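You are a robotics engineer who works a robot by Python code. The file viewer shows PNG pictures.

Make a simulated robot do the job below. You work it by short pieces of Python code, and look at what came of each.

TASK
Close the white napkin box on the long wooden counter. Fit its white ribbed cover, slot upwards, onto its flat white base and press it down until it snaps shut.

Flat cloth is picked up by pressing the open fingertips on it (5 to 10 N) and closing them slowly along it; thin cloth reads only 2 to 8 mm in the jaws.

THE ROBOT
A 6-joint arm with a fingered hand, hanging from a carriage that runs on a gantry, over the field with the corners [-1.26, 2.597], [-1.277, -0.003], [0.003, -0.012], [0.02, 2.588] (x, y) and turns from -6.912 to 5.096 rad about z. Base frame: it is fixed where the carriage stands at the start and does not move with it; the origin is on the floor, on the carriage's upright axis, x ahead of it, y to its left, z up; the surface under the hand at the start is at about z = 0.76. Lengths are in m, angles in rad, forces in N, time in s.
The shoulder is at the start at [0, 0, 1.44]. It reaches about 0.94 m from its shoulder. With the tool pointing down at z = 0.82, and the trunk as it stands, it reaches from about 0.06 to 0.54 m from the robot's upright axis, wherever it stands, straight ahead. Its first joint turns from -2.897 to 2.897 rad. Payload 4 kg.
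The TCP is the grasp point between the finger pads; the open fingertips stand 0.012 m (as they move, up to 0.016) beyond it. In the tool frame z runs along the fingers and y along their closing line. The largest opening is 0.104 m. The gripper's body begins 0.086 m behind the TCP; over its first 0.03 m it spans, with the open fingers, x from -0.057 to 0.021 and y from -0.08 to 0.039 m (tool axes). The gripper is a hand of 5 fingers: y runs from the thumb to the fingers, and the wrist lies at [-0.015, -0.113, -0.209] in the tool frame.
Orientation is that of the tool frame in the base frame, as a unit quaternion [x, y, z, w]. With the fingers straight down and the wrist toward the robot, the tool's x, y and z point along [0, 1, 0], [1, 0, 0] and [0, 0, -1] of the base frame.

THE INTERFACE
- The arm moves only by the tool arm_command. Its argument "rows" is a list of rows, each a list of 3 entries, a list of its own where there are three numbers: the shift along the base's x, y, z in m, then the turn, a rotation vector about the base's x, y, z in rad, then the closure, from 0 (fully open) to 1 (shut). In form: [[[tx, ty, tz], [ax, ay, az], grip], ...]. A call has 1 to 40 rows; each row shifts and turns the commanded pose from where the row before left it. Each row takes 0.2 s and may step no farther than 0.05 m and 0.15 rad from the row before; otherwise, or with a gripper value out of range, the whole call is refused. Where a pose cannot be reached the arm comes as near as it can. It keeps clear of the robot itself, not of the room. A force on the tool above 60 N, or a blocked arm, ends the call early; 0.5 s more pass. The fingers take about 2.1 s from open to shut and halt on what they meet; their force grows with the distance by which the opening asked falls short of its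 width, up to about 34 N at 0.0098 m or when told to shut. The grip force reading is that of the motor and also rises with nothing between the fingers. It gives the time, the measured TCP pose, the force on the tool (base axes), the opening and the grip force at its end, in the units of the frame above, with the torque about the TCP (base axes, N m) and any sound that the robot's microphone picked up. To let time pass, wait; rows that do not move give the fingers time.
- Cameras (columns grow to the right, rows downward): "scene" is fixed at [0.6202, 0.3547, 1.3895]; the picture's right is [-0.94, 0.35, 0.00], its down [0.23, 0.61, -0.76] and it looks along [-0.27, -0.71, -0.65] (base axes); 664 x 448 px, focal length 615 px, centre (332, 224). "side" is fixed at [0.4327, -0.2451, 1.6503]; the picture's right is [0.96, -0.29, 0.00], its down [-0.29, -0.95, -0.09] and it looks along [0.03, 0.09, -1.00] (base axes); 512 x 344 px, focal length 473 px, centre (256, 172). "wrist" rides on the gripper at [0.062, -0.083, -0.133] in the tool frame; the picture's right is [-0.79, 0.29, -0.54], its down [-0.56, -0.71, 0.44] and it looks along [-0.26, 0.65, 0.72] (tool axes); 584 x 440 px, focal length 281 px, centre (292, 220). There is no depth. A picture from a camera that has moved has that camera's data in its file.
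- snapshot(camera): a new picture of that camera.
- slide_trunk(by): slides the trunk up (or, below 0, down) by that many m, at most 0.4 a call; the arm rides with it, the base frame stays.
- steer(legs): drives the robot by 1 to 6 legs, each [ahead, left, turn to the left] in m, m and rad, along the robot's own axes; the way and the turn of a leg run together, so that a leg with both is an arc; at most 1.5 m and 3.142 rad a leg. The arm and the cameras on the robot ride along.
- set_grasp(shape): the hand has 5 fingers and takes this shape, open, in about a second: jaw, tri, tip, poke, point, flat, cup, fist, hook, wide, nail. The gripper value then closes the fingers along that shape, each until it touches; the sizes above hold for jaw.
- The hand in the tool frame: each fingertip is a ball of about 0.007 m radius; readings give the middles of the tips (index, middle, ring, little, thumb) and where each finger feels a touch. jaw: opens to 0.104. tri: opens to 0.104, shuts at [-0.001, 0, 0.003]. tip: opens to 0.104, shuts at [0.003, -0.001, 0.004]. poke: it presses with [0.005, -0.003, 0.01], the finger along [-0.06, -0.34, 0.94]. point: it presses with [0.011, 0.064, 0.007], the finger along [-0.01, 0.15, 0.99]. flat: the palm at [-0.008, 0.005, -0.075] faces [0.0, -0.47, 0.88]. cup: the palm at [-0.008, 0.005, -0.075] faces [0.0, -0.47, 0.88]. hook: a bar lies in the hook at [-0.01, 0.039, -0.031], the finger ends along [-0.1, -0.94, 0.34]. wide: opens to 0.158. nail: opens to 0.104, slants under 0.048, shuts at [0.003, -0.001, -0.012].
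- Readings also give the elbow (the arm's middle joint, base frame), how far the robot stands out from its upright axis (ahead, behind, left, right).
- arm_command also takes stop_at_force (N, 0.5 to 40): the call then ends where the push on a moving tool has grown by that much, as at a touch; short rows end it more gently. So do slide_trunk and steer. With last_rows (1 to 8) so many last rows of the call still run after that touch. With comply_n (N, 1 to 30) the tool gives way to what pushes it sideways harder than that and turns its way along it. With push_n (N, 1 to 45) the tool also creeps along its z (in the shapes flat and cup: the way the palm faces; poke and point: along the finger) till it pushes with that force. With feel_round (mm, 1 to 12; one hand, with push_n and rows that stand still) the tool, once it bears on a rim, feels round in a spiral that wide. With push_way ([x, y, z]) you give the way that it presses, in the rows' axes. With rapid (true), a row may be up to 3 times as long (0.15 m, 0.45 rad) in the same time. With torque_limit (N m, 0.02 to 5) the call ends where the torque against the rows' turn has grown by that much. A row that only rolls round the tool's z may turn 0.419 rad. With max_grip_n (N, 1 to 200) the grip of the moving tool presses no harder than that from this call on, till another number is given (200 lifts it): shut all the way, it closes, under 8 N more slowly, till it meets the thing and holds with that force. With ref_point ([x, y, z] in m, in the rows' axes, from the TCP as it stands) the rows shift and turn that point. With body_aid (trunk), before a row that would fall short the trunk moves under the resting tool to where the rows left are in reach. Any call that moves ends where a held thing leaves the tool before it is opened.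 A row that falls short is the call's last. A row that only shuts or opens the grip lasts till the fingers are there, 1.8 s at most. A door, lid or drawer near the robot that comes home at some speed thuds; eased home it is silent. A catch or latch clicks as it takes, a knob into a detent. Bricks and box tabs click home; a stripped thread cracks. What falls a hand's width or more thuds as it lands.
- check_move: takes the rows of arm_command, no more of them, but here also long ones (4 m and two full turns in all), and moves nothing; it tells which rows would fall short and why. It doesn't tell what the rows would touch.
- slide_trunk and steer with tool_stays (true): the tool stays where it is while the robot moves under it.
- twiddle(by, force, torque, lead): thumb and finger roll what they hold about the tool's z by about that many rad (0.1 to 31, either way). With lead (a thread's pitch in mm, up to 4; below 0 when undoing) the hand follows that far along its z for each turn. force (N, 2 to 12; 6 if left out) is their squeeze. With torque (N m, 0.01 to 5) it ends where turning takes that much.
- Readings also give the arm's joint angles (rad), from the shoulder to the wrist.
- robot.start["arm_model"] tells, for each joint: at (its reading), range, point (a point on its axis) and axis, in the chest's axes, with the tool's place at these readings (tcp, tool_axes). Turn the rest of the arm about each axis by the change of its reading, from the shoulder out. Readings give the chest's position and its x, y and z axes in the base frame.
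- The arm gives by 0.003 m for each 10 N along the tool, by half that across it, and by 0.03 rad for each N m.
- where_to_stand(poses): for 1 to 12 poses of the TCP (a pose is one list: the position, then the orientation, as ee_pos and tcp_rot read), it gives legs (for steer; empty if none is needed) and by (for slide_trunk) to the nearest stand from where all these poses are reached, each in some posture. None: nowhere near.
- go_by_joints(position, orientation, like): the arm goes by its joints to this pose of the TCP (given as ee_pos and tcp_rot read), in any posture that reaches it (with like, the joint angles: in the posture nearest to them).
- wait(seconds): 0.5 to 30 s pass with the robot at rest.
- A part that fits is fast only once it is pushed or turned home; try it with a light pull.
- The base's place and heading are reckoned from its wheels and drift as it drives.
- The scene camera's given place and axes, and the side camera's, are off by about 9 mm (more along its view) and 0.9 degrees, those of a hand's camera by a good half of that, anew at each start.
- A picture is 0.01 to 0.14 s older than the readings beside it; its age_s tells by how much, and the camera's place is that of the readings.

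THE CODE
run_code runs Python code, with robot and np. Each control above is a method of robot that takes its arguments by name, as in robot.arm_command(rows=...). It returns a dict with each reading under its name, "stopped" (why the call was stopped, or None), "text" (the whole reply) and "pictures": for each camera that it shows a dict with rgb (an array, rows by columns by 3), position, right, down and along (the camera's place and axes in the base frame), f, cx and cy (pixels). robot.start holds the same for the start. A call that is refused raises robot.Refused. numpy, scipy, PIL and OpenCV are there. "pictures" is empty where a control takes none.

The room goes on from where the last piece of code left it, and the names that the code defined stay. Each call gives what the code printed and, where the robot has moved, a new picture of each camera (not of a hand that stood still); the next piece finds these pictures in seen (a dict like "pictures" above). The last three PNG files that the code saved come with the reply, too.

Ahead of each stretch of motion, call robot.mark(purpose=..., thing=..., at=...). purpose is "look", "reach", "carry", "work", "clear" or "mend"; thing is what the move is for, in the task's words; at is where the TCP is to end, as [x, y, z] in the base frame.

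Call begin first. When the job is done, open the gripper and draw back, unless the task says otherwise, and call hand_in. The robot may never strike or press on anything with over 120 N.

Request:
begin()

```text
The code runs in /workdir/runs/start0.
time_s: 0.0
ee_pos: [0.4607, -0.1971, 0.9647]
tcp_rot: [0.708, 0.707, 0.0, 0.0]
ft_force: [1.1, -0.9, 0.4]
moment: [-0.01, 0.0, -0.01]
grip_width: 0.1036
gripper_force: 0.0
shape: jaw
fingertips: [[0.0108, 0.0577, 0.003], [-0.0103, 0.0595, 0.0046], [-0.0312, 0.0594, -0.0008], [-0.0553, 0.0546, -0.018], [0.0003, -0.0588, 0.002]]
joint angles: [0.74, 0.323, 0.0, 1.709, -1.461, -1.152, 0.82]
elbow: [0.1157, -0.1037, 1.0989]
trunk travel left (down, up): [-0.39, 0.208]
robot x, y, heading: [-0.0001, 0.0037, -0.003]
stands out: [0.537, 0.1, 0.1, 0.327]
chest position: [0.0001, -0.0004, 1.4412]
chest axes: [[1.0, 0.0, 0.0], [0.0, 1.0, 0.0], [0.0, 0.0, 1.0]]
at 0 s; pictures: scene, wrist, side
```

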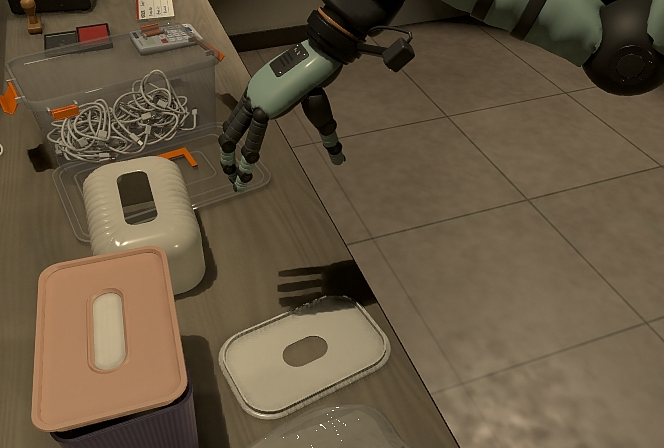

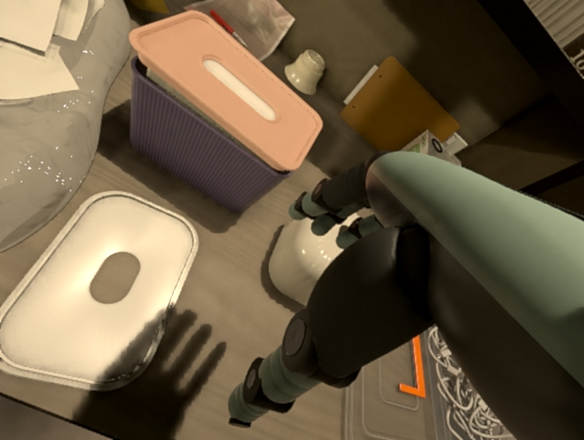

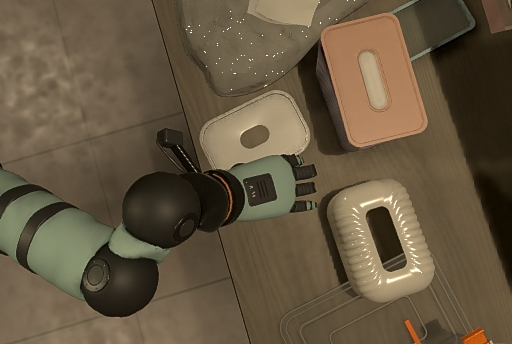

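```python
from PIL import Image
import cv2, json
S=robot.start
print({k:v for k,v in S.items() if k not in('pictures','text')})
for k,p in S['pictures'].items():
    print(k,{a:b for a,b in p.items() if a!='rgb'})
def crop(p,box,s,name,grid=10):
    im=Image.fromarray(p['rgb']).crop(box)
    im=im.resize((im.width*s,im.height*s),Image.BICUBIC)
    a=np.array(im).copy()
    x0,y0,x1,y1=box
    if grid:
        for x in range((x0//grid+1)*grid,x1,grid):
            X=int((x-x0+.5)*s); cv2.line(a,(X,0),(X,6),(255,255,0),1)
            if x%(2*grid)==0: cv2.putText(a,str(x),(X-12,18),0,0.4,(255,255,0),1)
        for y in range((y0//grid+1)*grid,y1,grid):
            Y=int((y-y0+.5)*s); cv2.line(a,(0,Y),(6,Y),(255,255,0),1)
            if y%(2*grid)==0: cv2.putText(a,str(y),(8,Y+4),0,0.4,(255,255,0),1)
    Image.fromarray(a).save(name)
P0=S['pictures']
crop(P0['scene'],(60,130,420,440),3,'a.png')
crop(P0['side'],(180,70,460,320),4,'b.png')
crop(P0['wrist'],(0,150,400,420),3,'c.png')
```

```text
{'stopped': None, 'time_s': 0.0, 'ee_pos': [0.4607, -0.1971, 0.9647], 'tcp_rot': [0.708, 0.707, 0.0, 0.0], 'ft_force': [1.1, -0.9, 0.4], 'moment': [-0.01, 0.0, -0.01], 'grip_width': 0.1036, 'gripper_force': 0.0, 'shape': 'jaw', 'fingertips': [[0.0108, 0.0577, 0.003], [-0.0103, 0.0595, 0.0046], [-0.0312, 0.0594, -0.0008], [-0.0553, 0.0546, -0.018], [0.0003, -0.0588, 0.002]], 'joint angles': [0.74, 0.323, 0.0, 1.709, -1.461, -1.152, 0.82], 'elbow': [0.1157, -0.1037, 1.0989], 'trunk travel left (down, up)': [-0.39, 0.208], 'robot x, y, heading': [-0.0001, 0.0037, -0.003], 'stands out': [0.537, 0.1, 0.1, 0.327], 'chest position': [0.0001, -0.0004, 1.4412], 'chest axes': [[1.0, 0.0, 0.0], [0.0, 1.0, 0.0], [0.0, 0.0, 1.0]], 'arm_model': {'at': [0.73915, 0.32271, 0.0, 1.7078, -1.45997, -1.15139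, 0.82048], 'range': [[-2.86234, 2.86234], [-1.15192, 2.16421], [0.0, 0.0], [0.03491, 2.56563], [-1.46608, 1.46608], [-2.00713, 2.00713], [-3.00197, 3.00197]], 'point': [[0.0, 0.0, 0.1028], [0.0, 0.0, 0.0], [0.0264, -0.0241, -0.1069], [0.1144, -0.1043, -0.3446], [0.2896, -0.264, -0.2691], [0.3476, -0.2118, -0.2652], [0.3898, -0.2119, -0.3211]], 'axis': [[0.0, 0.0, -1.0], [-0.6737, -0.739, 0.0], [0.0, 0.0, 0.0], [-0.6737, -0.739, 0.0], [0.3279, -0.2989, -0.8962], [0.5837, -0.6817, 0.441], [0.602, -0.0012, -0.7985]], 'slides': [False, False, False, False, False, False, False], 'tcp': [0.4612, -0.1971, -0.4745], 'tool_axes': [[0.0005, 1.0, -0.0011], [1.0, -0.0005, 0.0002], [0.0002, -0.0011, -1.0]]}}
scene {'position': array([0.6202, 0.3547, 1.3895]), 'right': array([-0.9363,  0.3512,  0.    ]), 'down': array([ 0.2282,  0.6085, -0.76  ]), 'along': array([-0.2669, -0.7116, -0.6499]), 'f': 615.4, 'cx': 332.0, 'cy': 224.0, 'age_s': 0.098}
wrist {'position': array([ 0.3787, -0.1357,  1.0966]), 'right': array([ 0.2862, -0.789 ,  0.5436]), 'down': array([-0.7064, -0.557 , -0.4367]), 'along': array([ 0.6475, -0.259 , -0.7167]), 'f': 280.8, 'cx': 292.0, 'cy': 220.0, 'age_s': 0.105}
side {'position': array([ 0.4327, -0.2451,  1.6503]), 'right': array([ 0.9576, -0.288 ,  0.    ]), 'down': array([-0.2867, -0.9533, -0.0947]), 'along': array([ 0.0273,  0.0907, -0.9955]), 'f': 472.6, 'cx': 256.0, 'cy': 172.0, 'age_s': 0.108}
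at 0 s; pictures: a.png, b.png, c.png
```

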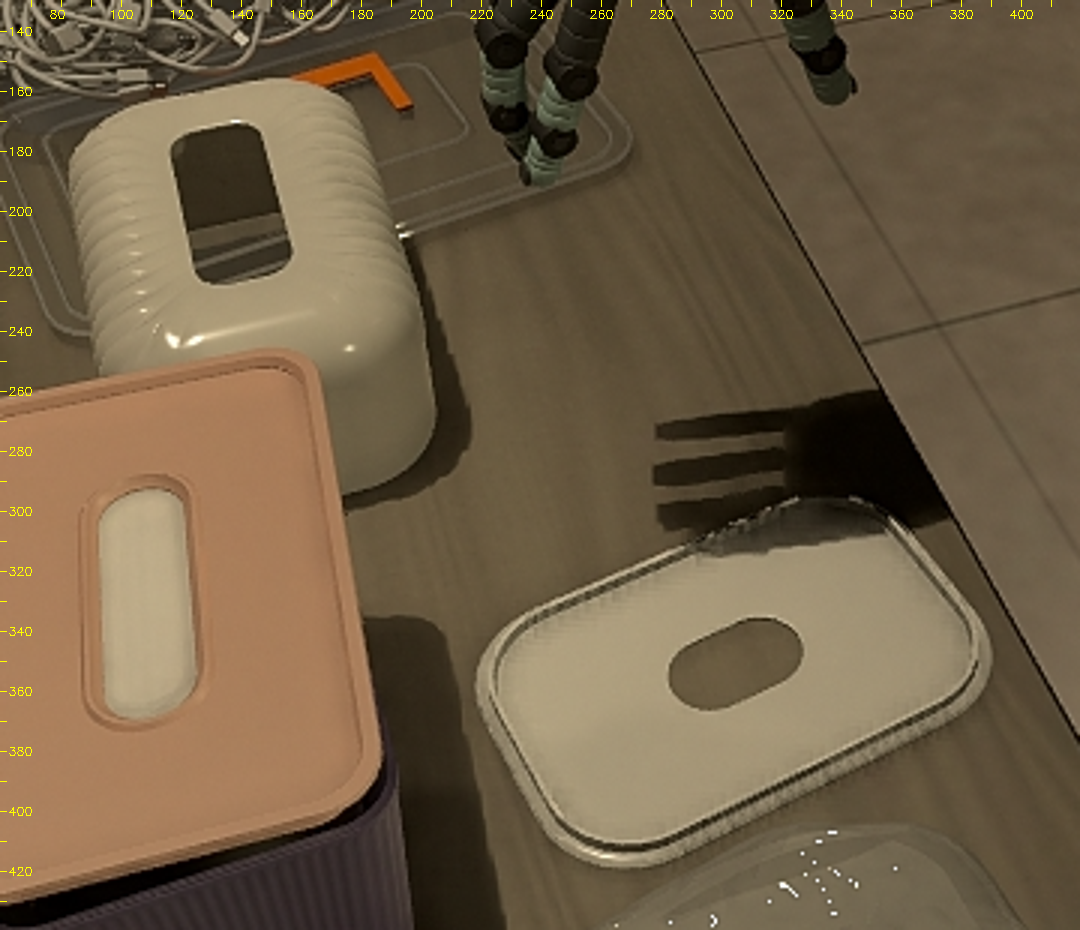

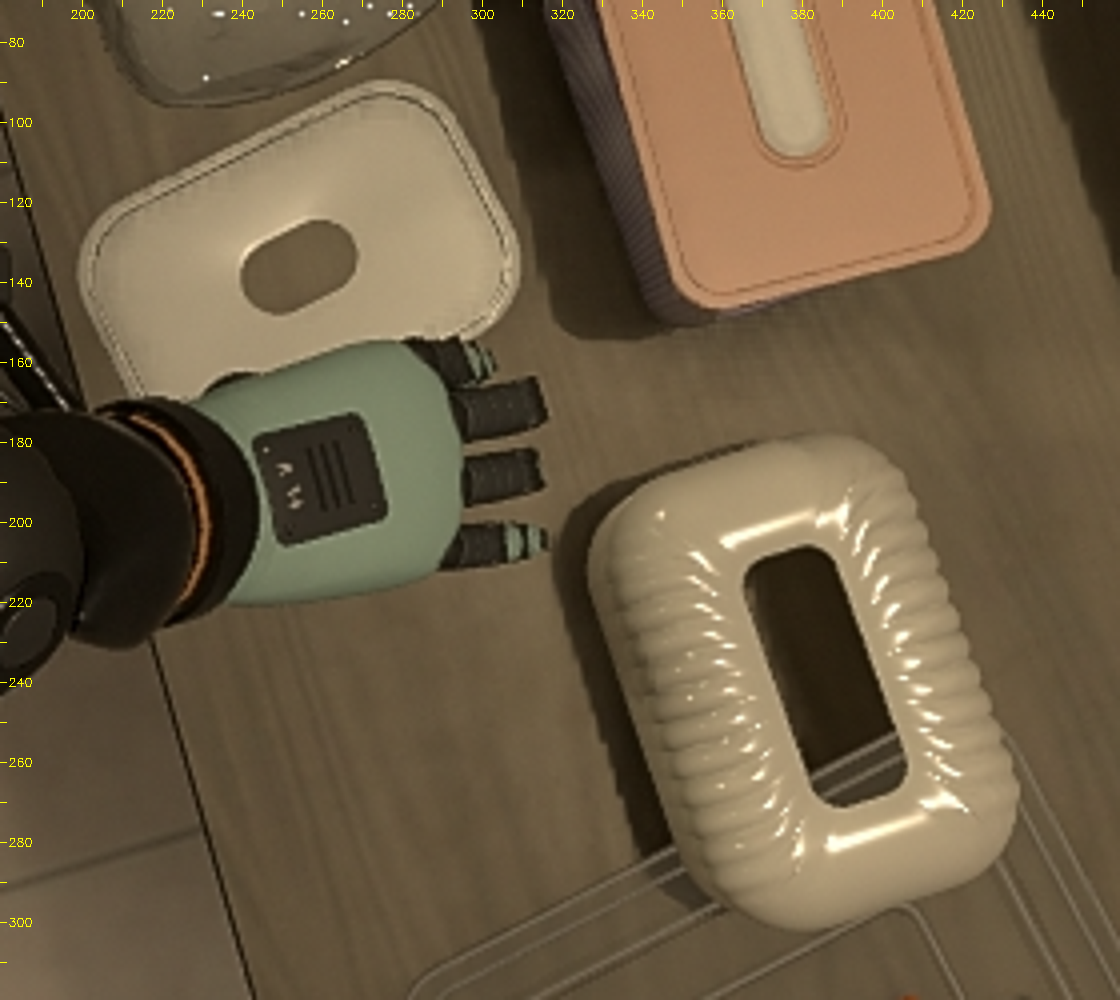

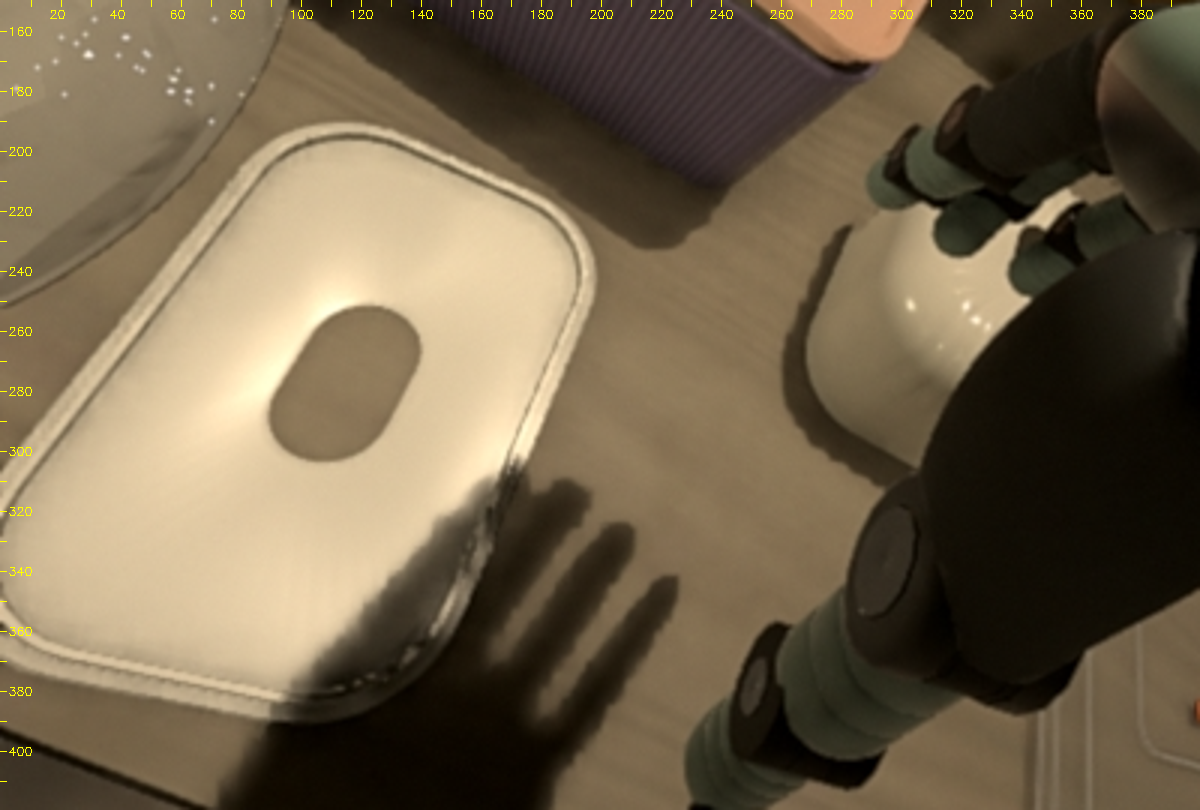

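```python
def ray(p,u,v):
    d=p['along']+p['right']*(u-p['cx'])/p['f']+p['down']*(v-p['cy'])/p['f']
    return np.array(p['position']),d/np.linalg.norm(d)
def onz(p,u,v,z):
    o,d=ray(p,u,v); return o+d*(z-o[2])/d[2]
def tri(*obs):
    A=np.zeros((3,3));b=np.zeros(3);R=[]
    for p,u,v in obs:
        o,d=ray(p,u,v);M=np.eye(3)-np.outer(d,d);A+=M;b+=M@o;R.append((M,o))
    x=np.linalg.solve(A,b)
    return x,[round(float(np.linalg.norm(M@(x-o))),4) for M,o in R]
def proj(p,X):
    X=np.atleast_2d(X)-p['position']
    z=X@p['along']
    return np.c_[p['cx']+p['f']*(X@p['right'])/z,p['cy']+p['f']*(X@p['down'])/z]
np.set_printoptions(precision=4,suppress=True)
sc,sd,wr=P0['scene'],P0['side'],P0['wrist']
print('base hole',tri((sc,304.7,350.8),(sd,254.3,136),(wr,114.5,277)))
print(tri((sc,304.7,350.8),(sd,254.3,136)),tri((sd,254.3,136),(wr,114.5,277)),tri((sc,304.7,350.8),(wr,114.5,277)))
for n,p,u,v in(('sc',sc,304.7,350.8),('sd',sd,254.3,136),('wr',wr,114.5,277)): print(n,onz(p,u,v,0.763))
print('slot near end',tri((sc,141,222.5),(sd,376,207)))
print('slot far end',tri((sc,131,172),(sd,396,270)))
print('pink slot',tri((sc,107,292),(sd,380,108)))
for n,p,pts in(('sd',sd,[(240,101.5),(298,112),(206,154)]),('sc',sc,[(340,382),(228,386),(270,319),(372,317)]),('wr',wr,[(40,258),(155,204),(180,288),(55,381)])):
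    for u,v in pts: print(n,u,v,onz(p,u,v,0.763))
crop(sc,(70,140,220,310),6,'a.png')
crop(sd,(310,165,450,315),7,'b.png')
crop(sc,(205,285,400,430),6,'c.png')
```

```text
base hole (array([ 0.4759, -0.1014,  0.772 ]), [0.009, 0.0034, 0.0059])
(array([ 0.4788, -0.1014,  0.7761]), [0.006, 0.006]) (array([ 0.4737, -0.0978,  0.7597]), [0.0008, 0.0008]) (array([ 0.4772, -0.1031,  0.7697]), [0.0073, 0.0073])
sc [ 0.4817 -0.1128  0.763 ]
sd [ 0.4737 -0.0975  0.763 ]
wr [ 0.4725 -0.0989  0.763 ]
slot near end (array([ 0.6314, -0.2871,  0.8808]), [0.0073, 0.0073])
slot far end (array([ 0.6294, -0.3909,  0.889 ]), [0.0079, 0.0079])
pink slot (array([ 0.6773, -0.1384,  0.9179]), [0.0077, 0.0077])
sd 240 101.5 [ 0.4667 -0.0257  0.763 ]
sd 298 112 [ 0.5669 -0.0772  0.763 ]
sd 206 154 [ 0.3763 -0.1042  0.763 ]
sc 340 382 [ 0.4567 -0.0537  0.763 ]
sc 228 386 [ 0.5844 -0.0955  0.763 ]
sc 270 319 [ 0.508  -0.1786  0.763 ]
sc 372 317 [ 0.3799 -0.1342  0.763 ]
wr 40 258 [ 0.4566 -0.037   0.763 ]
wr 155 204 [ 0.5698 -0.0807  0.763 ]
wr 180 288 [ 0.495  -0.1611  0.763 ]
wr 55 381 [ 0.3789 -0.1152  0.763 ]
at 0 s; pictures: a.png, b.png, c.png
```

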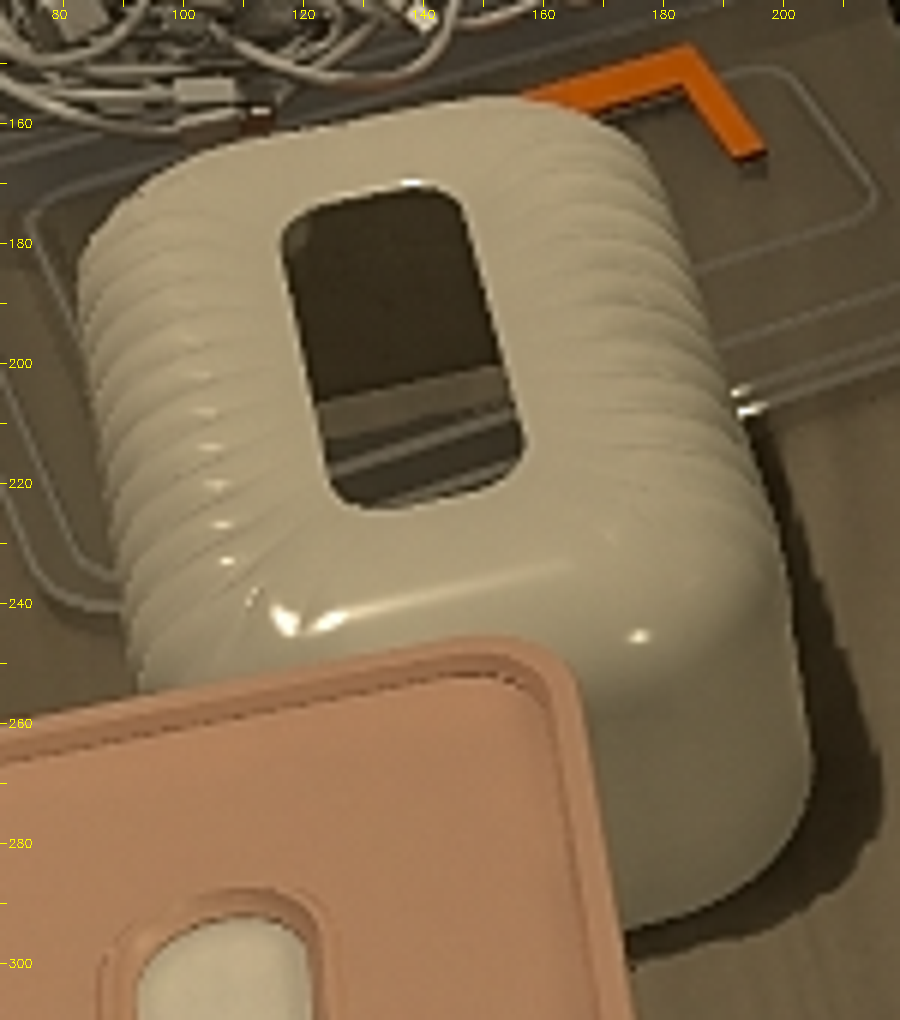

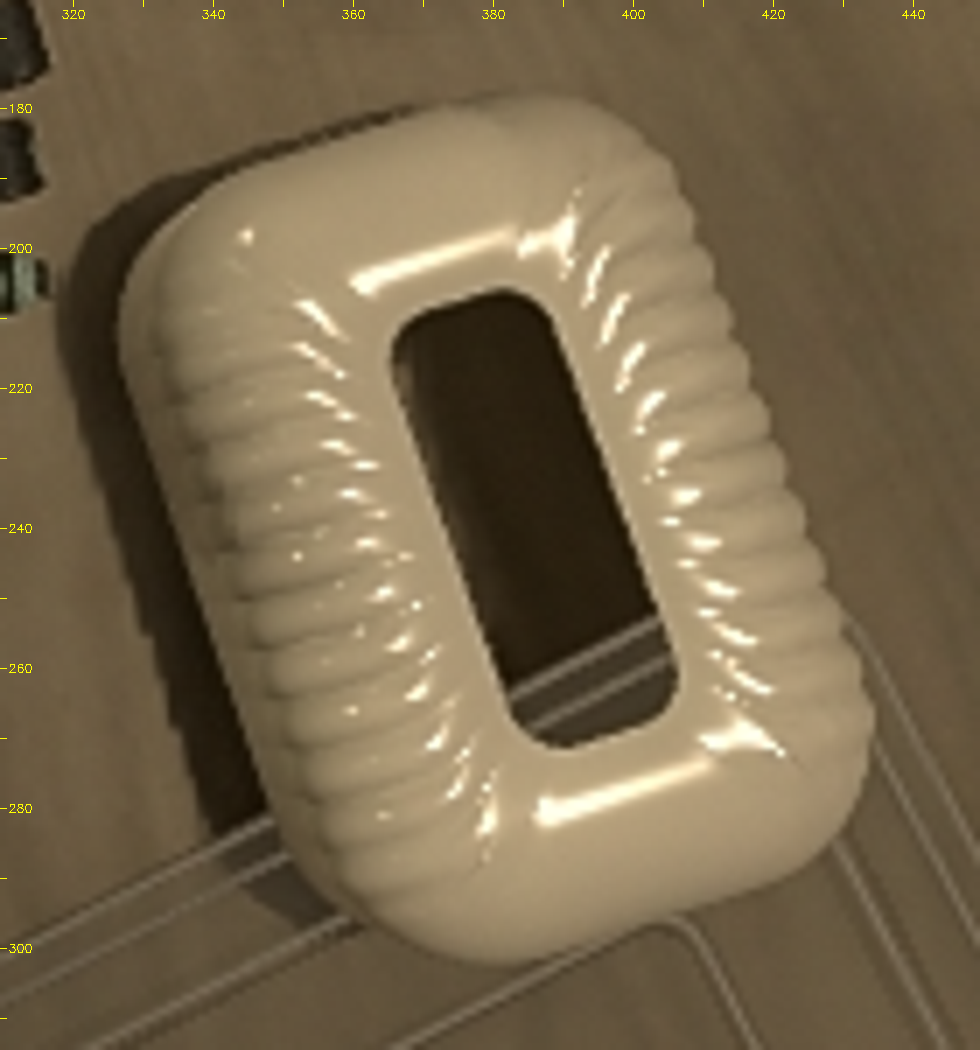

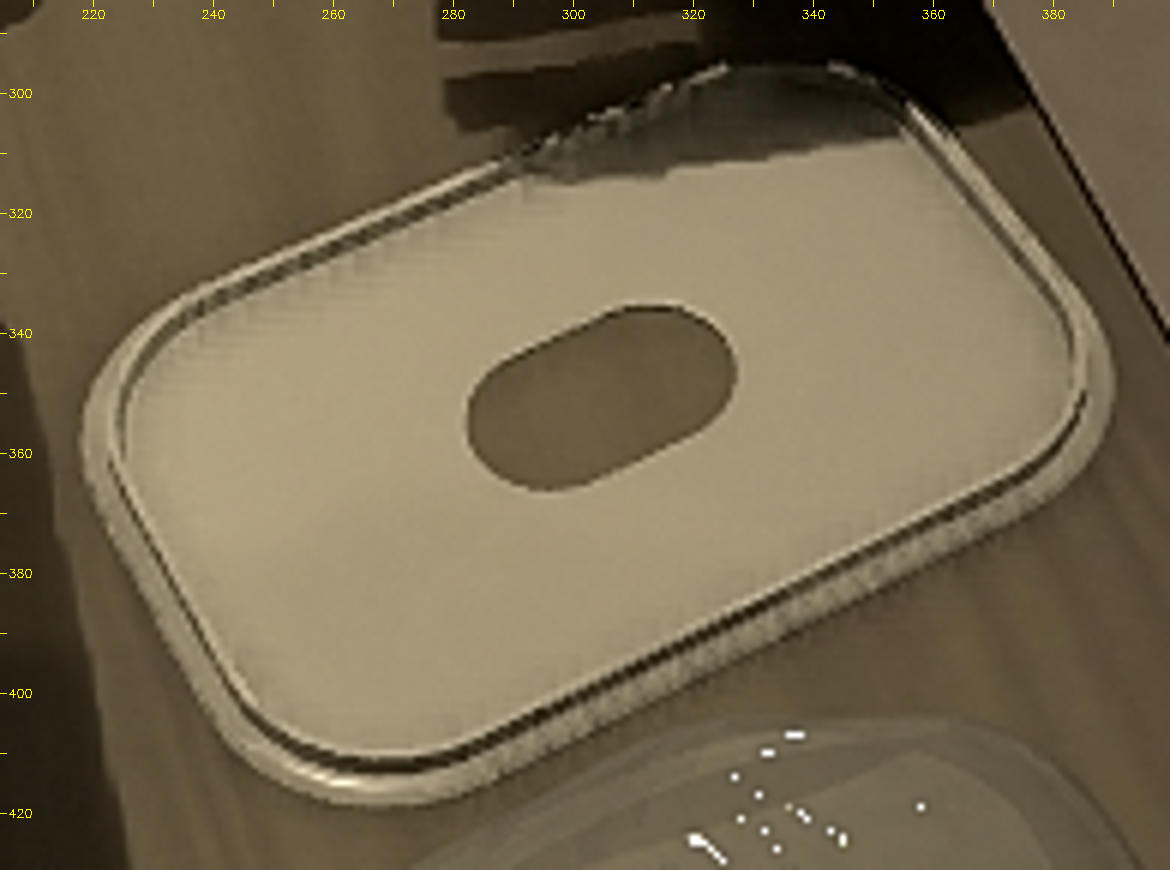

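```python
from scipy.spatial.transform import Rotation as Rot
def tool(r): 
    return np.array(r['ee_pos']),Rot.from_quat(r['tcp_rot']).as_matrix()
t0,R0=tool(S)
tips=np.array(S['fingertips'])@R0.T+t0
print(tips)
for k in P0: print(k,proj(P0[k],tips))
crop(sc,(205,70,365,205),7,'a.png')
crop(wr,(110,0,400,260),4,'b.png')
crop(sd,(260,0,512,344),3,'c.png')
```

```text
[[ 0.5184 -0.1864  0.9617]
 [ 0.5202 -0.2075  0.9601]
 [ 0.5201 -0.2284  0.9655]
 [ 0.5152 -0.2525  0.9827]
 [ 0.4019 -0.1967  0.9627]]
scene [[247.5425 199.6173]
 [241.5003 190.3721]
 [236.7445 176.4474]
 [234.3557 152.429 ]
 [341.0753 172.4496]]
wrist [[301.3134 203.7999]
 [322.9497 219.5249]
 [348.7219 232.0937]
 [389.1546 245.7224]
 [252.1235 388.4725]]
side [[300.4328 161.5409]
 [305.7517 175.0152]
 [310.3431 188.4538]
 [313.5675 205.0556]
 [226.1708 191.1102]]
at 0 s; pictures: a.png, b.png, c.png
```

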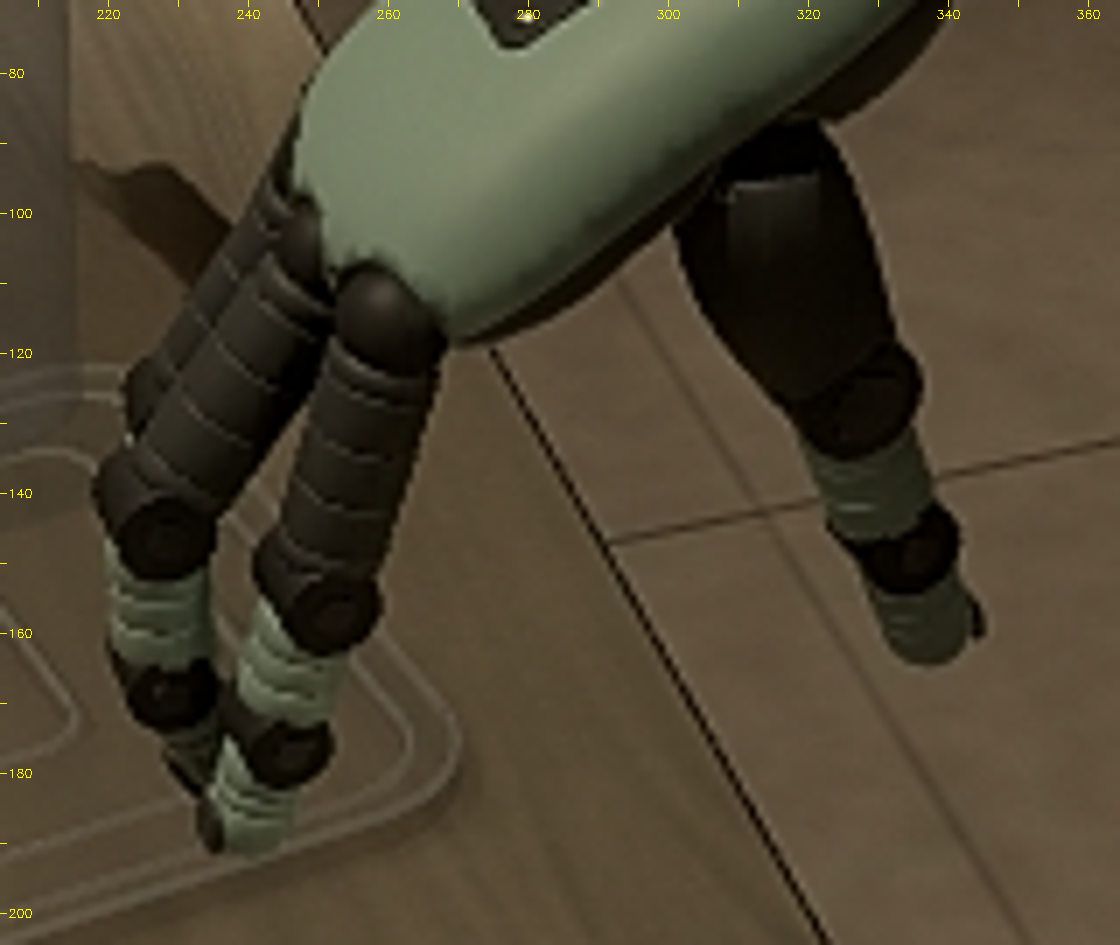

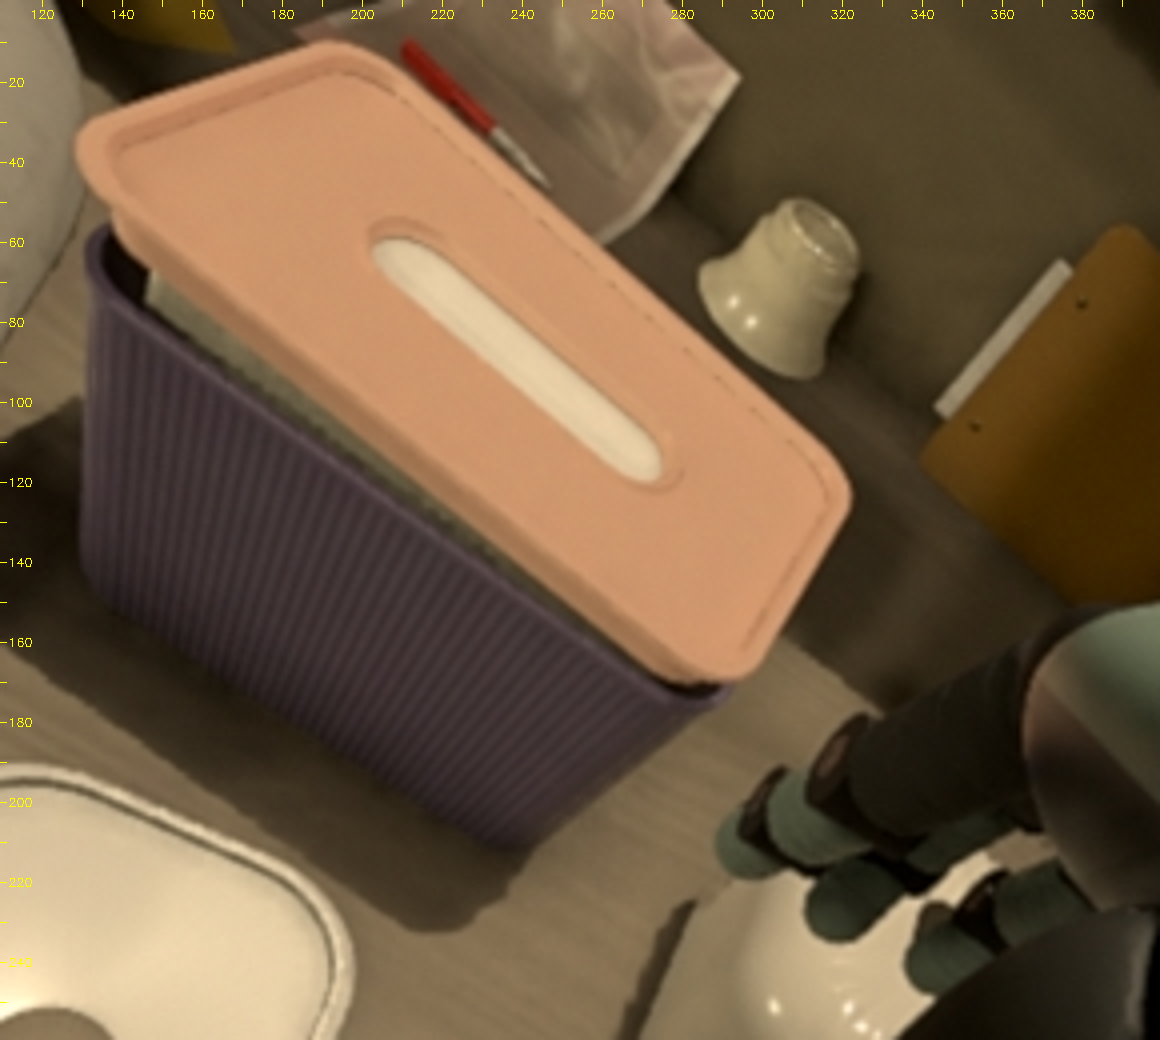

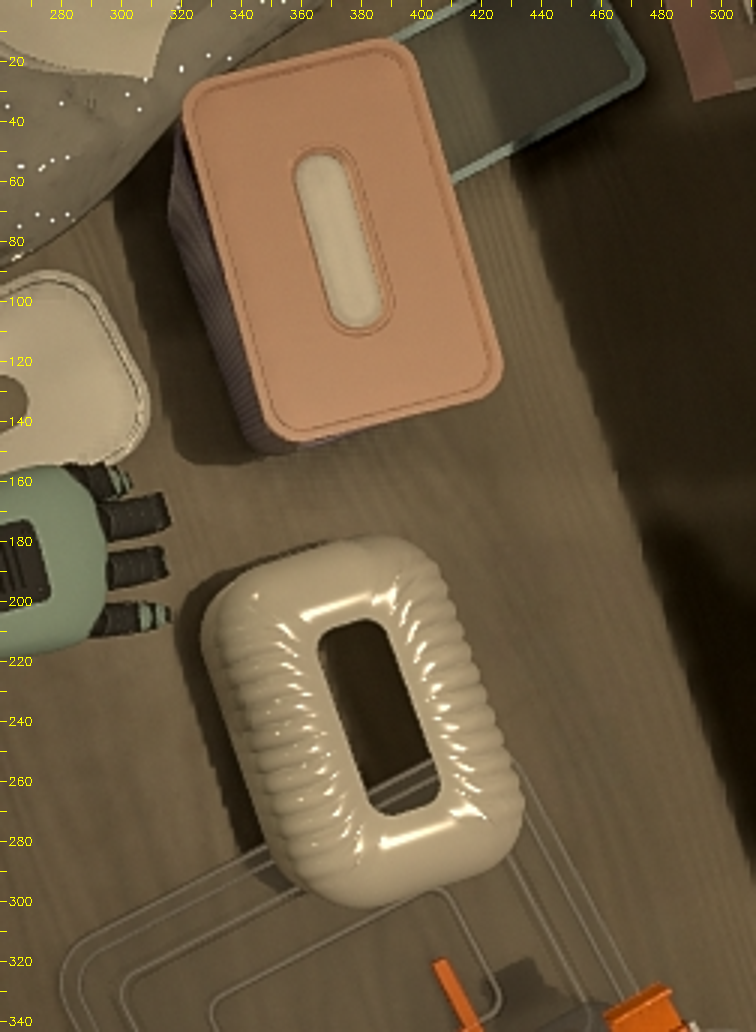

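```python
AM=S['arm_model']
from scipy.optimize import least_squares
q0=np.array(AM['at']);rng=np.array(AM['range']);pts=np.array(AM['point']);axs=np.array(AM['axis'])
TA=np.array(AM['tool_axes']).T
def fk(q,chest_z=1.4412,allp=False):
    R=np.eye(3);t=np.zeros(3);JP=[]
    for i in range(7):
        JP.append(R@pts[i]+t)
        if i==2: continue
        Ri=Rot.from_rotvec(axs[i]/np.linalg.norm(axs[i])*(q[i]-q0[i])).as_matrix()
        t=R@(pts[i]-Ri@pts[i])+t; R=R@Ri
    c=np.array([0,0,chest_z])
    if allp: return np.array(JP)+c
    return R@np.array(AM['tcp'])+t+c,R@TA
act=[0,1,3,4,5,6]
def ik(p,R,cz,qi):
    def f(x):
        q=np.zeros(7);q[act]=x
        a,B=fk(q,cz)
        return np.r_[a-p,0.3*Rot.from_matrix(B@R.T).as_rotvec()]
    x0=np.clip(np.array(qi)[act],rng[act,0]+1e-4,rng[act,1]-1e-4)
    s=least_squares(f,x0,bounds=(rng[act,0],rng[act,1]))
    q=np.zeros(7);q[act]=s.x
    return q,np.linalg.norm(s.fun)
def Rdown(yaw):  # yaw: direction of tool y in base
    y=np.array([np.cos(yaw),np.sin(yaw),0]);z=np.array([0,0,-1.]);return np.c_[np.cross(y,z),y,z]
rs=np.random.RandomState(0)
def allik(p,R,cz):
    out=[]
    for k in range(14):
        qi=q0 if k==0 else rs.uniform(rng[:,0],rng[:,1]+1e-9)
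        q,e=ik(p,R,cz,qi)
        if e<1e-3 and not any(np.abs(q-o).max()<0.05 for o in out): out.append(q)
    return out
for cz in (1.44,1.36,1.28,1.2,1.12):
    print('cz',cz)
    print(' grasp',allik(np.array([0.63,-0.33,0.825]),Rdown(0),cz))
    print(' place+',allik(np.array([0.474,-0.098,0.825]),Rdown(np.radians(98)),cz))
    print(' place-',allik(np.array([0.474,-0.098,0.825]),Rdown(np.radians(-82)),cz))
```

```text
cz 1.44
 grasp []
 place+ []
 place- [array([-0.2029,  0.4229,  0.    ,  0.9868,  1.421 , -0.9179,  0.267 ])]
cz 1.36
 grasp []
 place+ []
 place- []
cz 1.28
 grasp [array([ 0.6682,  0.872 ,  0.    ,  0.7145, -0.6815, -0.9372,  0.0167])]
 place+ []
 place- []
cz 1.2
 grasp [array([ 0.6908,  0.9357,  0.    ,  0.855 , -0.9429, -1.077 ,  0.2979])]
 place+ []
 place- []
cz 1.12
 grasp [array([ 0.707 ,  1.071 ,  0.    ,  0.861 , -1.2139, -1.1403,  0.5828])]
 place+ []
 place- []
at 0 s; pictures: none, as the robot has not moved
```

```python
def ikfree(p,R,cz,qi,car=(0,0)):
    p=np.array(p)-np.array([car[0],car[1],0])
    def f(x):
        q=np.zeros(7);q[act]=x
        a,B=fk(q,cz)
        return np.r_[a-p,0.3*Rot.from_matrix(B@R.T).as_rotvec()]
    lo=rng[act,0].copy();hi=rng[act,1].copy();lo[3]=-4;hi[3]=4;lo[5]=-6;hi[5]=6
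    s=least_squares(f,np.clip(np.array(qi)[act],lo+1e-4,hi-1e-4),bounds=(lo,hi))
    q=np.zeros(7);q[act]=s.x
    return q,np.linalg.norm(s.fun)
qm=np.array([-0.2,0.42,0,0.99,1.42,-0.92,0.27]);qp=np.array([0.5,0.6,0,0.9,-1.5,-1.5,0.])
for cz in (1.5,1.44,1.36,1.28,1.2,1.1):
    for car in ((0,0),(-0.08,0),(0,0.15),(0,0.3),(0,0.4)):
        q,e=ikfree([0.474,-0.098,0.825],Rdown(np.radians(-82)),cz,qm,car)
        q2,e2=ikfree([0.474,-0.098,0.825],Rdown(np.radians(98)),cz,qp,car)
        print(cz,car,np.round(q[act],2),round(e,3),'|',np.round(q2[act],2),round(e2,3))
for cz in (1.4,1.36,1.33,1.3,1.27):
    print(cz,ikfree([0.63,-0.33,0.835],Rdown(0),cz,[0.67,0.87,0,0.7,-0.68,-0.93,0]))
```

```text
1.5 (0, 0) [-0.19  0.44  0.73  1.13 -0.85  0.62] 0.0 | [ 0.5   0.83  0.03 -0.95 -0.97 -1.43] 0.038
1.5 (-0.08, 0) [-0.13  0.78  0.12  0.83 -0.65  0.95] 0.018 | [ 0.43  0.88  0.04 -0.86 -0.91 -1.42] 0.082
1.5 (0, 0.15) [ 0.17  0.46  0.73  0.88 -0.74  0.5 ] 0.0 | [ 0.7   0.88  0.03 -0.86 -1.07 -1.67] 0.08
1.5 (0, 0.3) [ 0.5   0.76  0.19  0.55 -0.44  0.56] 0.01 | [ 0.84  0.95  0.03 -0.67 -1.13 -1.96] 0.137
1.5 (0, 0.4) [ 0.68  0.8   0.2   0.42 -0.4   0.46] 0.05 | [ 0.91  0.97  0.08 -0.55 -1.16 -2.14] 0.183
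1.44 (0, 0) [-0.2   0.42  0.99  1.42 -0.92  0.27] 0.0 | [ 0.52  0.91  0.03 -1.14 -1.03 -1.24] 0.017
1.44 (-0.08, 0) [-0.16  0.72  0.44  1.09 -0.83  0.63] 0.0 | [ 0.44  0.96  0.03 -1.01 -0.97 -1.28] 0.06
1.44 (0, 0.15) [ 0.15  0.42  1.01  1.11 -0.87  0.22] 0.0 | [ 0.72  0.95  0.03 -1.05 -1.13 -1.49] 0.062
1.44 (0, 0.3) [ 0.48  0.6   0.71  0.73 -0.75  0.3 ] 0.0 | [ 0.86  1.01  0.03 -0.81 -1.2  -1.82] 0.119
1.44 (0, 0.4) [ 0.66  0.87  0.19  0.48 -0.49  0.41] 0.017 | [ 0.92  1.05  0.03 -0.63 -1.22 -2.06] 0.163
1.36 (0, 0) [-0.2   0.48  1.22  1.79 -0.91 -0.2 ] 0.0 | [ 0.53  0.99  0.1  -1.49 -1.08 -0.87] 0.0
1.36 (-0.08, 0) [-0.17  0.69  0.78  1.48 -0.92  0.15] 0.0 | [ 0.46  1.06  0.03 -1.24 -1.03 -1.04] 0.04
1.36 (0, 0.15) [ 0.13  0.46  1.23  1.46 -0.95 -0.21] 0.0 | [ 0.74  1.05  0.03 -1.35 -1.17 -1.18] 0.046
1.36 (0, 0.3) [ 0.45  0.57  1.02  1.01 -0.94 -0.03] 0.0 | [ 0.88  1.1   0.03 -1.07 -1.25 -1.57] 0.104
1.36 (0, 0.4) [ 0.64  0.77  0.65  0.68 -0.81  0.15] 0.0 | [ 0.93  1.13  0.03 -0.79 -1.3  -1.9 ] 0.146
1.28 (0, 0) [-0.18  0.57  1.42  2.1  -0.8  -0.63] 0.0 | [ 0.52  1.01  0.37 -1.99 -1.02 -0.29] 0.0
1.28 (-0.08, 0) [-0.17  0.76  0.97  1.81 -0.9  -0.26] 0.0 | [ 0.47  1.17  0.03 -1.5  -1.05 -0.77] 0.028
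1.28 (0, 0.15) [ 0.14  0.57  1.39  1.82 -0.93 -0.65] 0.0 | [ 0.75  1.17  0.03 -1.68 -1.17 -0.84] 0.039
1.28 (0, 0.3) [ 0.43  0.65  1.17  1.35 -1.02 -0.42] 0.0 | [ 0.9   1.2   0.03 -1.4  -1.26 -1.24] 0.099
1.28 (0, 0.4) [ 0.61  0.78  0.9   0.94 -1.   -0.15] 0.0 | [ 0.94  1.22  0.03 -1.03 -1.33 -1.65] 0.14
1.2 (0, 0) [-0.16  0.69  1.6   2.3  -0.63 -0.96] 0.0 | [ 0.5   1.06  0.62 -2.31 -0.85  0.14] 0.0
1.2 (-0.08, 0) [-0.16  0.87  1.1   2.06 -0.82 -0.61] 0.0 | [ 0.47  1.29  0.03 -1.73 -1.04 -0.5 ] 0.022
1.2 (0, 0.15) [ 0.16  0.71  1.51  2.11 -0.83 -1.05] 0.0 | [ 0.74  1.29  0.03 -1.96 -1.12 -0.53] 0.035
1.2 (0, 0.3) [ 0.43  0.79  1.24  1.7  -1.03 -0.82] 0.0 | [ 0.91  1.31  0.03 -1.73 -1.22 -0.89] 0.101
1.2 (0, 0.4) [ 0.59  0.88  0.99  1.25 -1.08 -0.48] 0.0 | [ 0.97  1.32  0.03 -1.38 -1.31 -1.31] 0.144
1.1 (0, 0) [-0.14  0.89  1.73  2.43 -0.41 -1.23] 0.0 | [ 0.48  1.18  0.83 -2.5  -0.62  0.43] 0.0
1.1 (-0.08, 0) [-0.14  1.04  1.2   2.26 -0.68 -0.92] 0.0 | [ 0.46  1.45  0.03 -1.98 -0.98 -0.21] 0.022
1.1 (0, 0.15) [ 0.18  0.91  1.62  2.33 -0.66 -1.39] 0.0 | [ 0.73  1.45  0.03 -2.22 -1.02 -0.23] 0.035
1.1 (0, 0.3) [ 0.44  1.    1.26  2.03 -0.97 -1.23] 0.0 | [ 0.91  1.46  0.03 -2.07 -1.12 -0.53] 0.107
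1.1 (0, 0.4) [ 0.59  1.08  0.96  1.59 -1.1  -0.86] 0.0 | [ 1.    1.46  0.03 -1.8  -1.22 -0.87] 0.155
1.4 (array([ 0.6345,  0.9558,  0.    ,  0.194 , -0.4116, -0.5411, -0.3037]), np.float64(0.015684131120492065))
1.36 (array([ 0.6451,  0.9969,  0.    ,  0.2252, -0.4631, -0.6263, -0.2562]), np.float64(3.5967235750356854e-08))
1.33 (array([ 0.6565,  0.8881,  0.    ,  0.5523, -0.5674, -0.8181, -0.1161]), np.float64(1.4167907647789312e-13))
1.3 (array([ 0.6653,  0.8717,  0.    ,  0.6826, -0.6522, -0.9119, -0.0164]), np.float64(1.4409552609919773e-11))
1.27 (array([ 0.674 ,  0.8788,  0.    ,  0.7667, -0.7426, -0.9817,  0.0841]), np.float64(6.966335442916063e-15))
at 0 s; pictures: none, as the robot has not moved
```

```python
from scipy.ndimage import map_coordinates, gaussian_filter
from scipy.interpolate import splprep, splev
def snap(p,poly,closed=False,rad=2.0,step=2.0,sign=0,ch=None,smooth=True,sig=0.6):
    """poly in pixel-index coords; returns edge points in continuous coords (+0.5)"""
    poly=np.array(poly,float)
    if closed: poly=np.r_[poly,poly[:1]]
    if smooth and len(poly)>3:
        from scipy.interpolate import Akima1DInterpolator as AK
        s=np.r_[0,np.cumsum(np.linalg.norm(np.diff(poly,axis=0),axis=1))]
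        f=AK(s,poly);ss=np.arange(0,s[-1],step);c=f(ss);d=f.derivative()(ss)
    else:
        s=np.r_[0,np.cumsum(np.linalg.norm(np.diff(poly,axis=0),axis=1))];ss=np.arange(0,s[-1],step)
        g=lambda t:np.c_[np.interp(t,s,poly[:,0]),np.interp(t,s,poly[:,1])]
        c=g(ss);d=g(ss+.5)-g(ss-.5)
    d/=np.linalg.norm(d,axis=1)[:,None];n=np.c_[d[:,1],-d[:,0]]
    return snapn(p,c,n,rad,sign,ch,sig)[0]
def snapn(p,c,n,rad=2.0,sign=0,ch=None,sig=0.6):
    im=p['rgb'].astype(float)
    g=gaussian_filter(im@np.array(ch if ch is not None else [.3,.5,.2]),sig)
    ts=np.arange(-rad,rad+.01,0.1)
    def val(t):
        X=c[:,None,:]+n[:,None,:]*t[None,:,None]
        return map_coordinates(g,[X[...,1],X[...,0]],order=3,mode='nearest')
    G=val(ts+.4)-val(ts-.4)
    G=np.abs(G) if sign==0 else G*sign
    k=G.argmax(1);ok=(k>0)&(k<len(ts)-1)&(G.max(1)>1.5)
    return (c+n*ts[k][:,None]+0.5)[ok],ok
def show(p,box,s,name,ptsets=(),curves=()):
    crop(p,box,s,name)
    a=np.array(Image.open(name)).copy()
    for P in ptsets:
        for u,v in P: cv2.circle(a,(int((u-box[0])*s),int((v-box[1])*s)),1,(255,0,0),-1)
    cols=[(0,255,0),(0,255,255),(255,0,255),(80,160,255)]
    for i,C in enumerate(curves):
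        for u,v in C:
            if abs(u)<5000 and abs(v)<5000: cv2.circle(a,(int((u-box[0])*s),int((v-box[1])*s)),1,cols[i%4],-1)
    Image.fromarray(a).save(name)
def Z(pts,x0,y0,s): return [(x0+x/s-.5,y0+y/s-.5) for x,y in pts]
E={}
# clockwise on screen => normal points outward; sign -1: bright inside
E['sc','hole']=snap(sc,Z([(467,415),(490,373),(550,342),(615,310),(660,304),(712,325),(738,370),(712,418),(650,452),(590,484),(540,491),(490,468)],205,285,6),True,sign=1)
E['sd','hole']=snap(sd,Z([(240,276),(252,248),(280,231),(312,219),(342,227),(358,256),(348,285),(320,301),(285,315),(255,306)],180,70,4),True,sign=1)
E['wr','hole']=snap(wr,Z([(269,412),(282,375),(305,340),(335,312),(372,305),(407,320),(421,352),(408,388),(385,425),(357,453),(320,461),(285,447)],0,150,3),True,sign=1)
E['sc','base']=snap(sc,Z([(1000,190),(1060,262),(1100,320),(1115,385),(1095,455),(1040,507),(900,573),(700,673),(500,772),(440,798),(370,805),(290,785),(225,735),(160,630),(100,520),(81,440),(105,365),(165,305),(300,243),(480,163)],205,285,6),sign=-1)
E['sd','base']=snap(sd,Z([(128,392),(105,345),(85,305),(78,268),(90,230),(120,203),(230,146),(340,90),(385,80),(425,90),(452,115),(485,175),(512,225),(521,262),(512,298),(485,327)],180,70,4),sign=-1)
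E['wr','base']=snap(wr,Z([(8,480),(100,358),(200,222),(250,160),(295,130),(350,122),(405,134),(480,167),(550,200),(585,235),(596,280),(585,325),(555,390),(530,445)],0,150,3),sign=-1)
E['wr','base2']=snap(wr,Z([(265,717),(150,696),(40,676),(8,662)],0,150,3),sign=-1)
E['sc','slot']=snap(sc,Z([(281,245),(297,212),(350,194),(410,184),(450,192),(468,225),(497,335),(524,440),(513,470),(480,489),(420,506),(370,510),(335,492),(322,455),(302,350)],70,140,6),True,sign=1)
E['sd','slot']=snap(sd,Z([(391,355),(405,322),(450,300),(500,288),(535,298),(557,328),(618,495),(676,665),(674,705),(648,727),(605,742),(560,747),(525,732),(505,700),(447,530)],310,165,7),True,sign=1)
pk=[1,-0.6,-0.3]
E['sd','pink']=snap(sd,Z([(183,115),(192,88),(215,76),(300,56),(375,39),(400,43),(416,63),(460,210),(502,355),(499,383),(480,399),(390,420),(305,442),(277,436),(259,412),(221,265)],260,0,3),True,sign=-1,ch=pk)
E['wr','pink']=snap(wr,Z([(76,155),(85,125),(115,110),(220,73),(315,42),(350,44),(385,62),(600,245),(800,420),(838,462),(852,495),(842,525),(800,595),(765,655)],110,0,4),sign=-1,ch=pk)
crop(sc,(15,235,215,448),5,'c.png')
show(sc,(60,150,420,440),3,'a.png',[v for k,v in E.items() if k[0]=='sc'])
show(sd,(180,0,460,320),3,'b.png',[v for k,v in E.items() if k[0]=='sd'])
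```

```text
at 0 s; pictures: c.png, a.png, b.png
```

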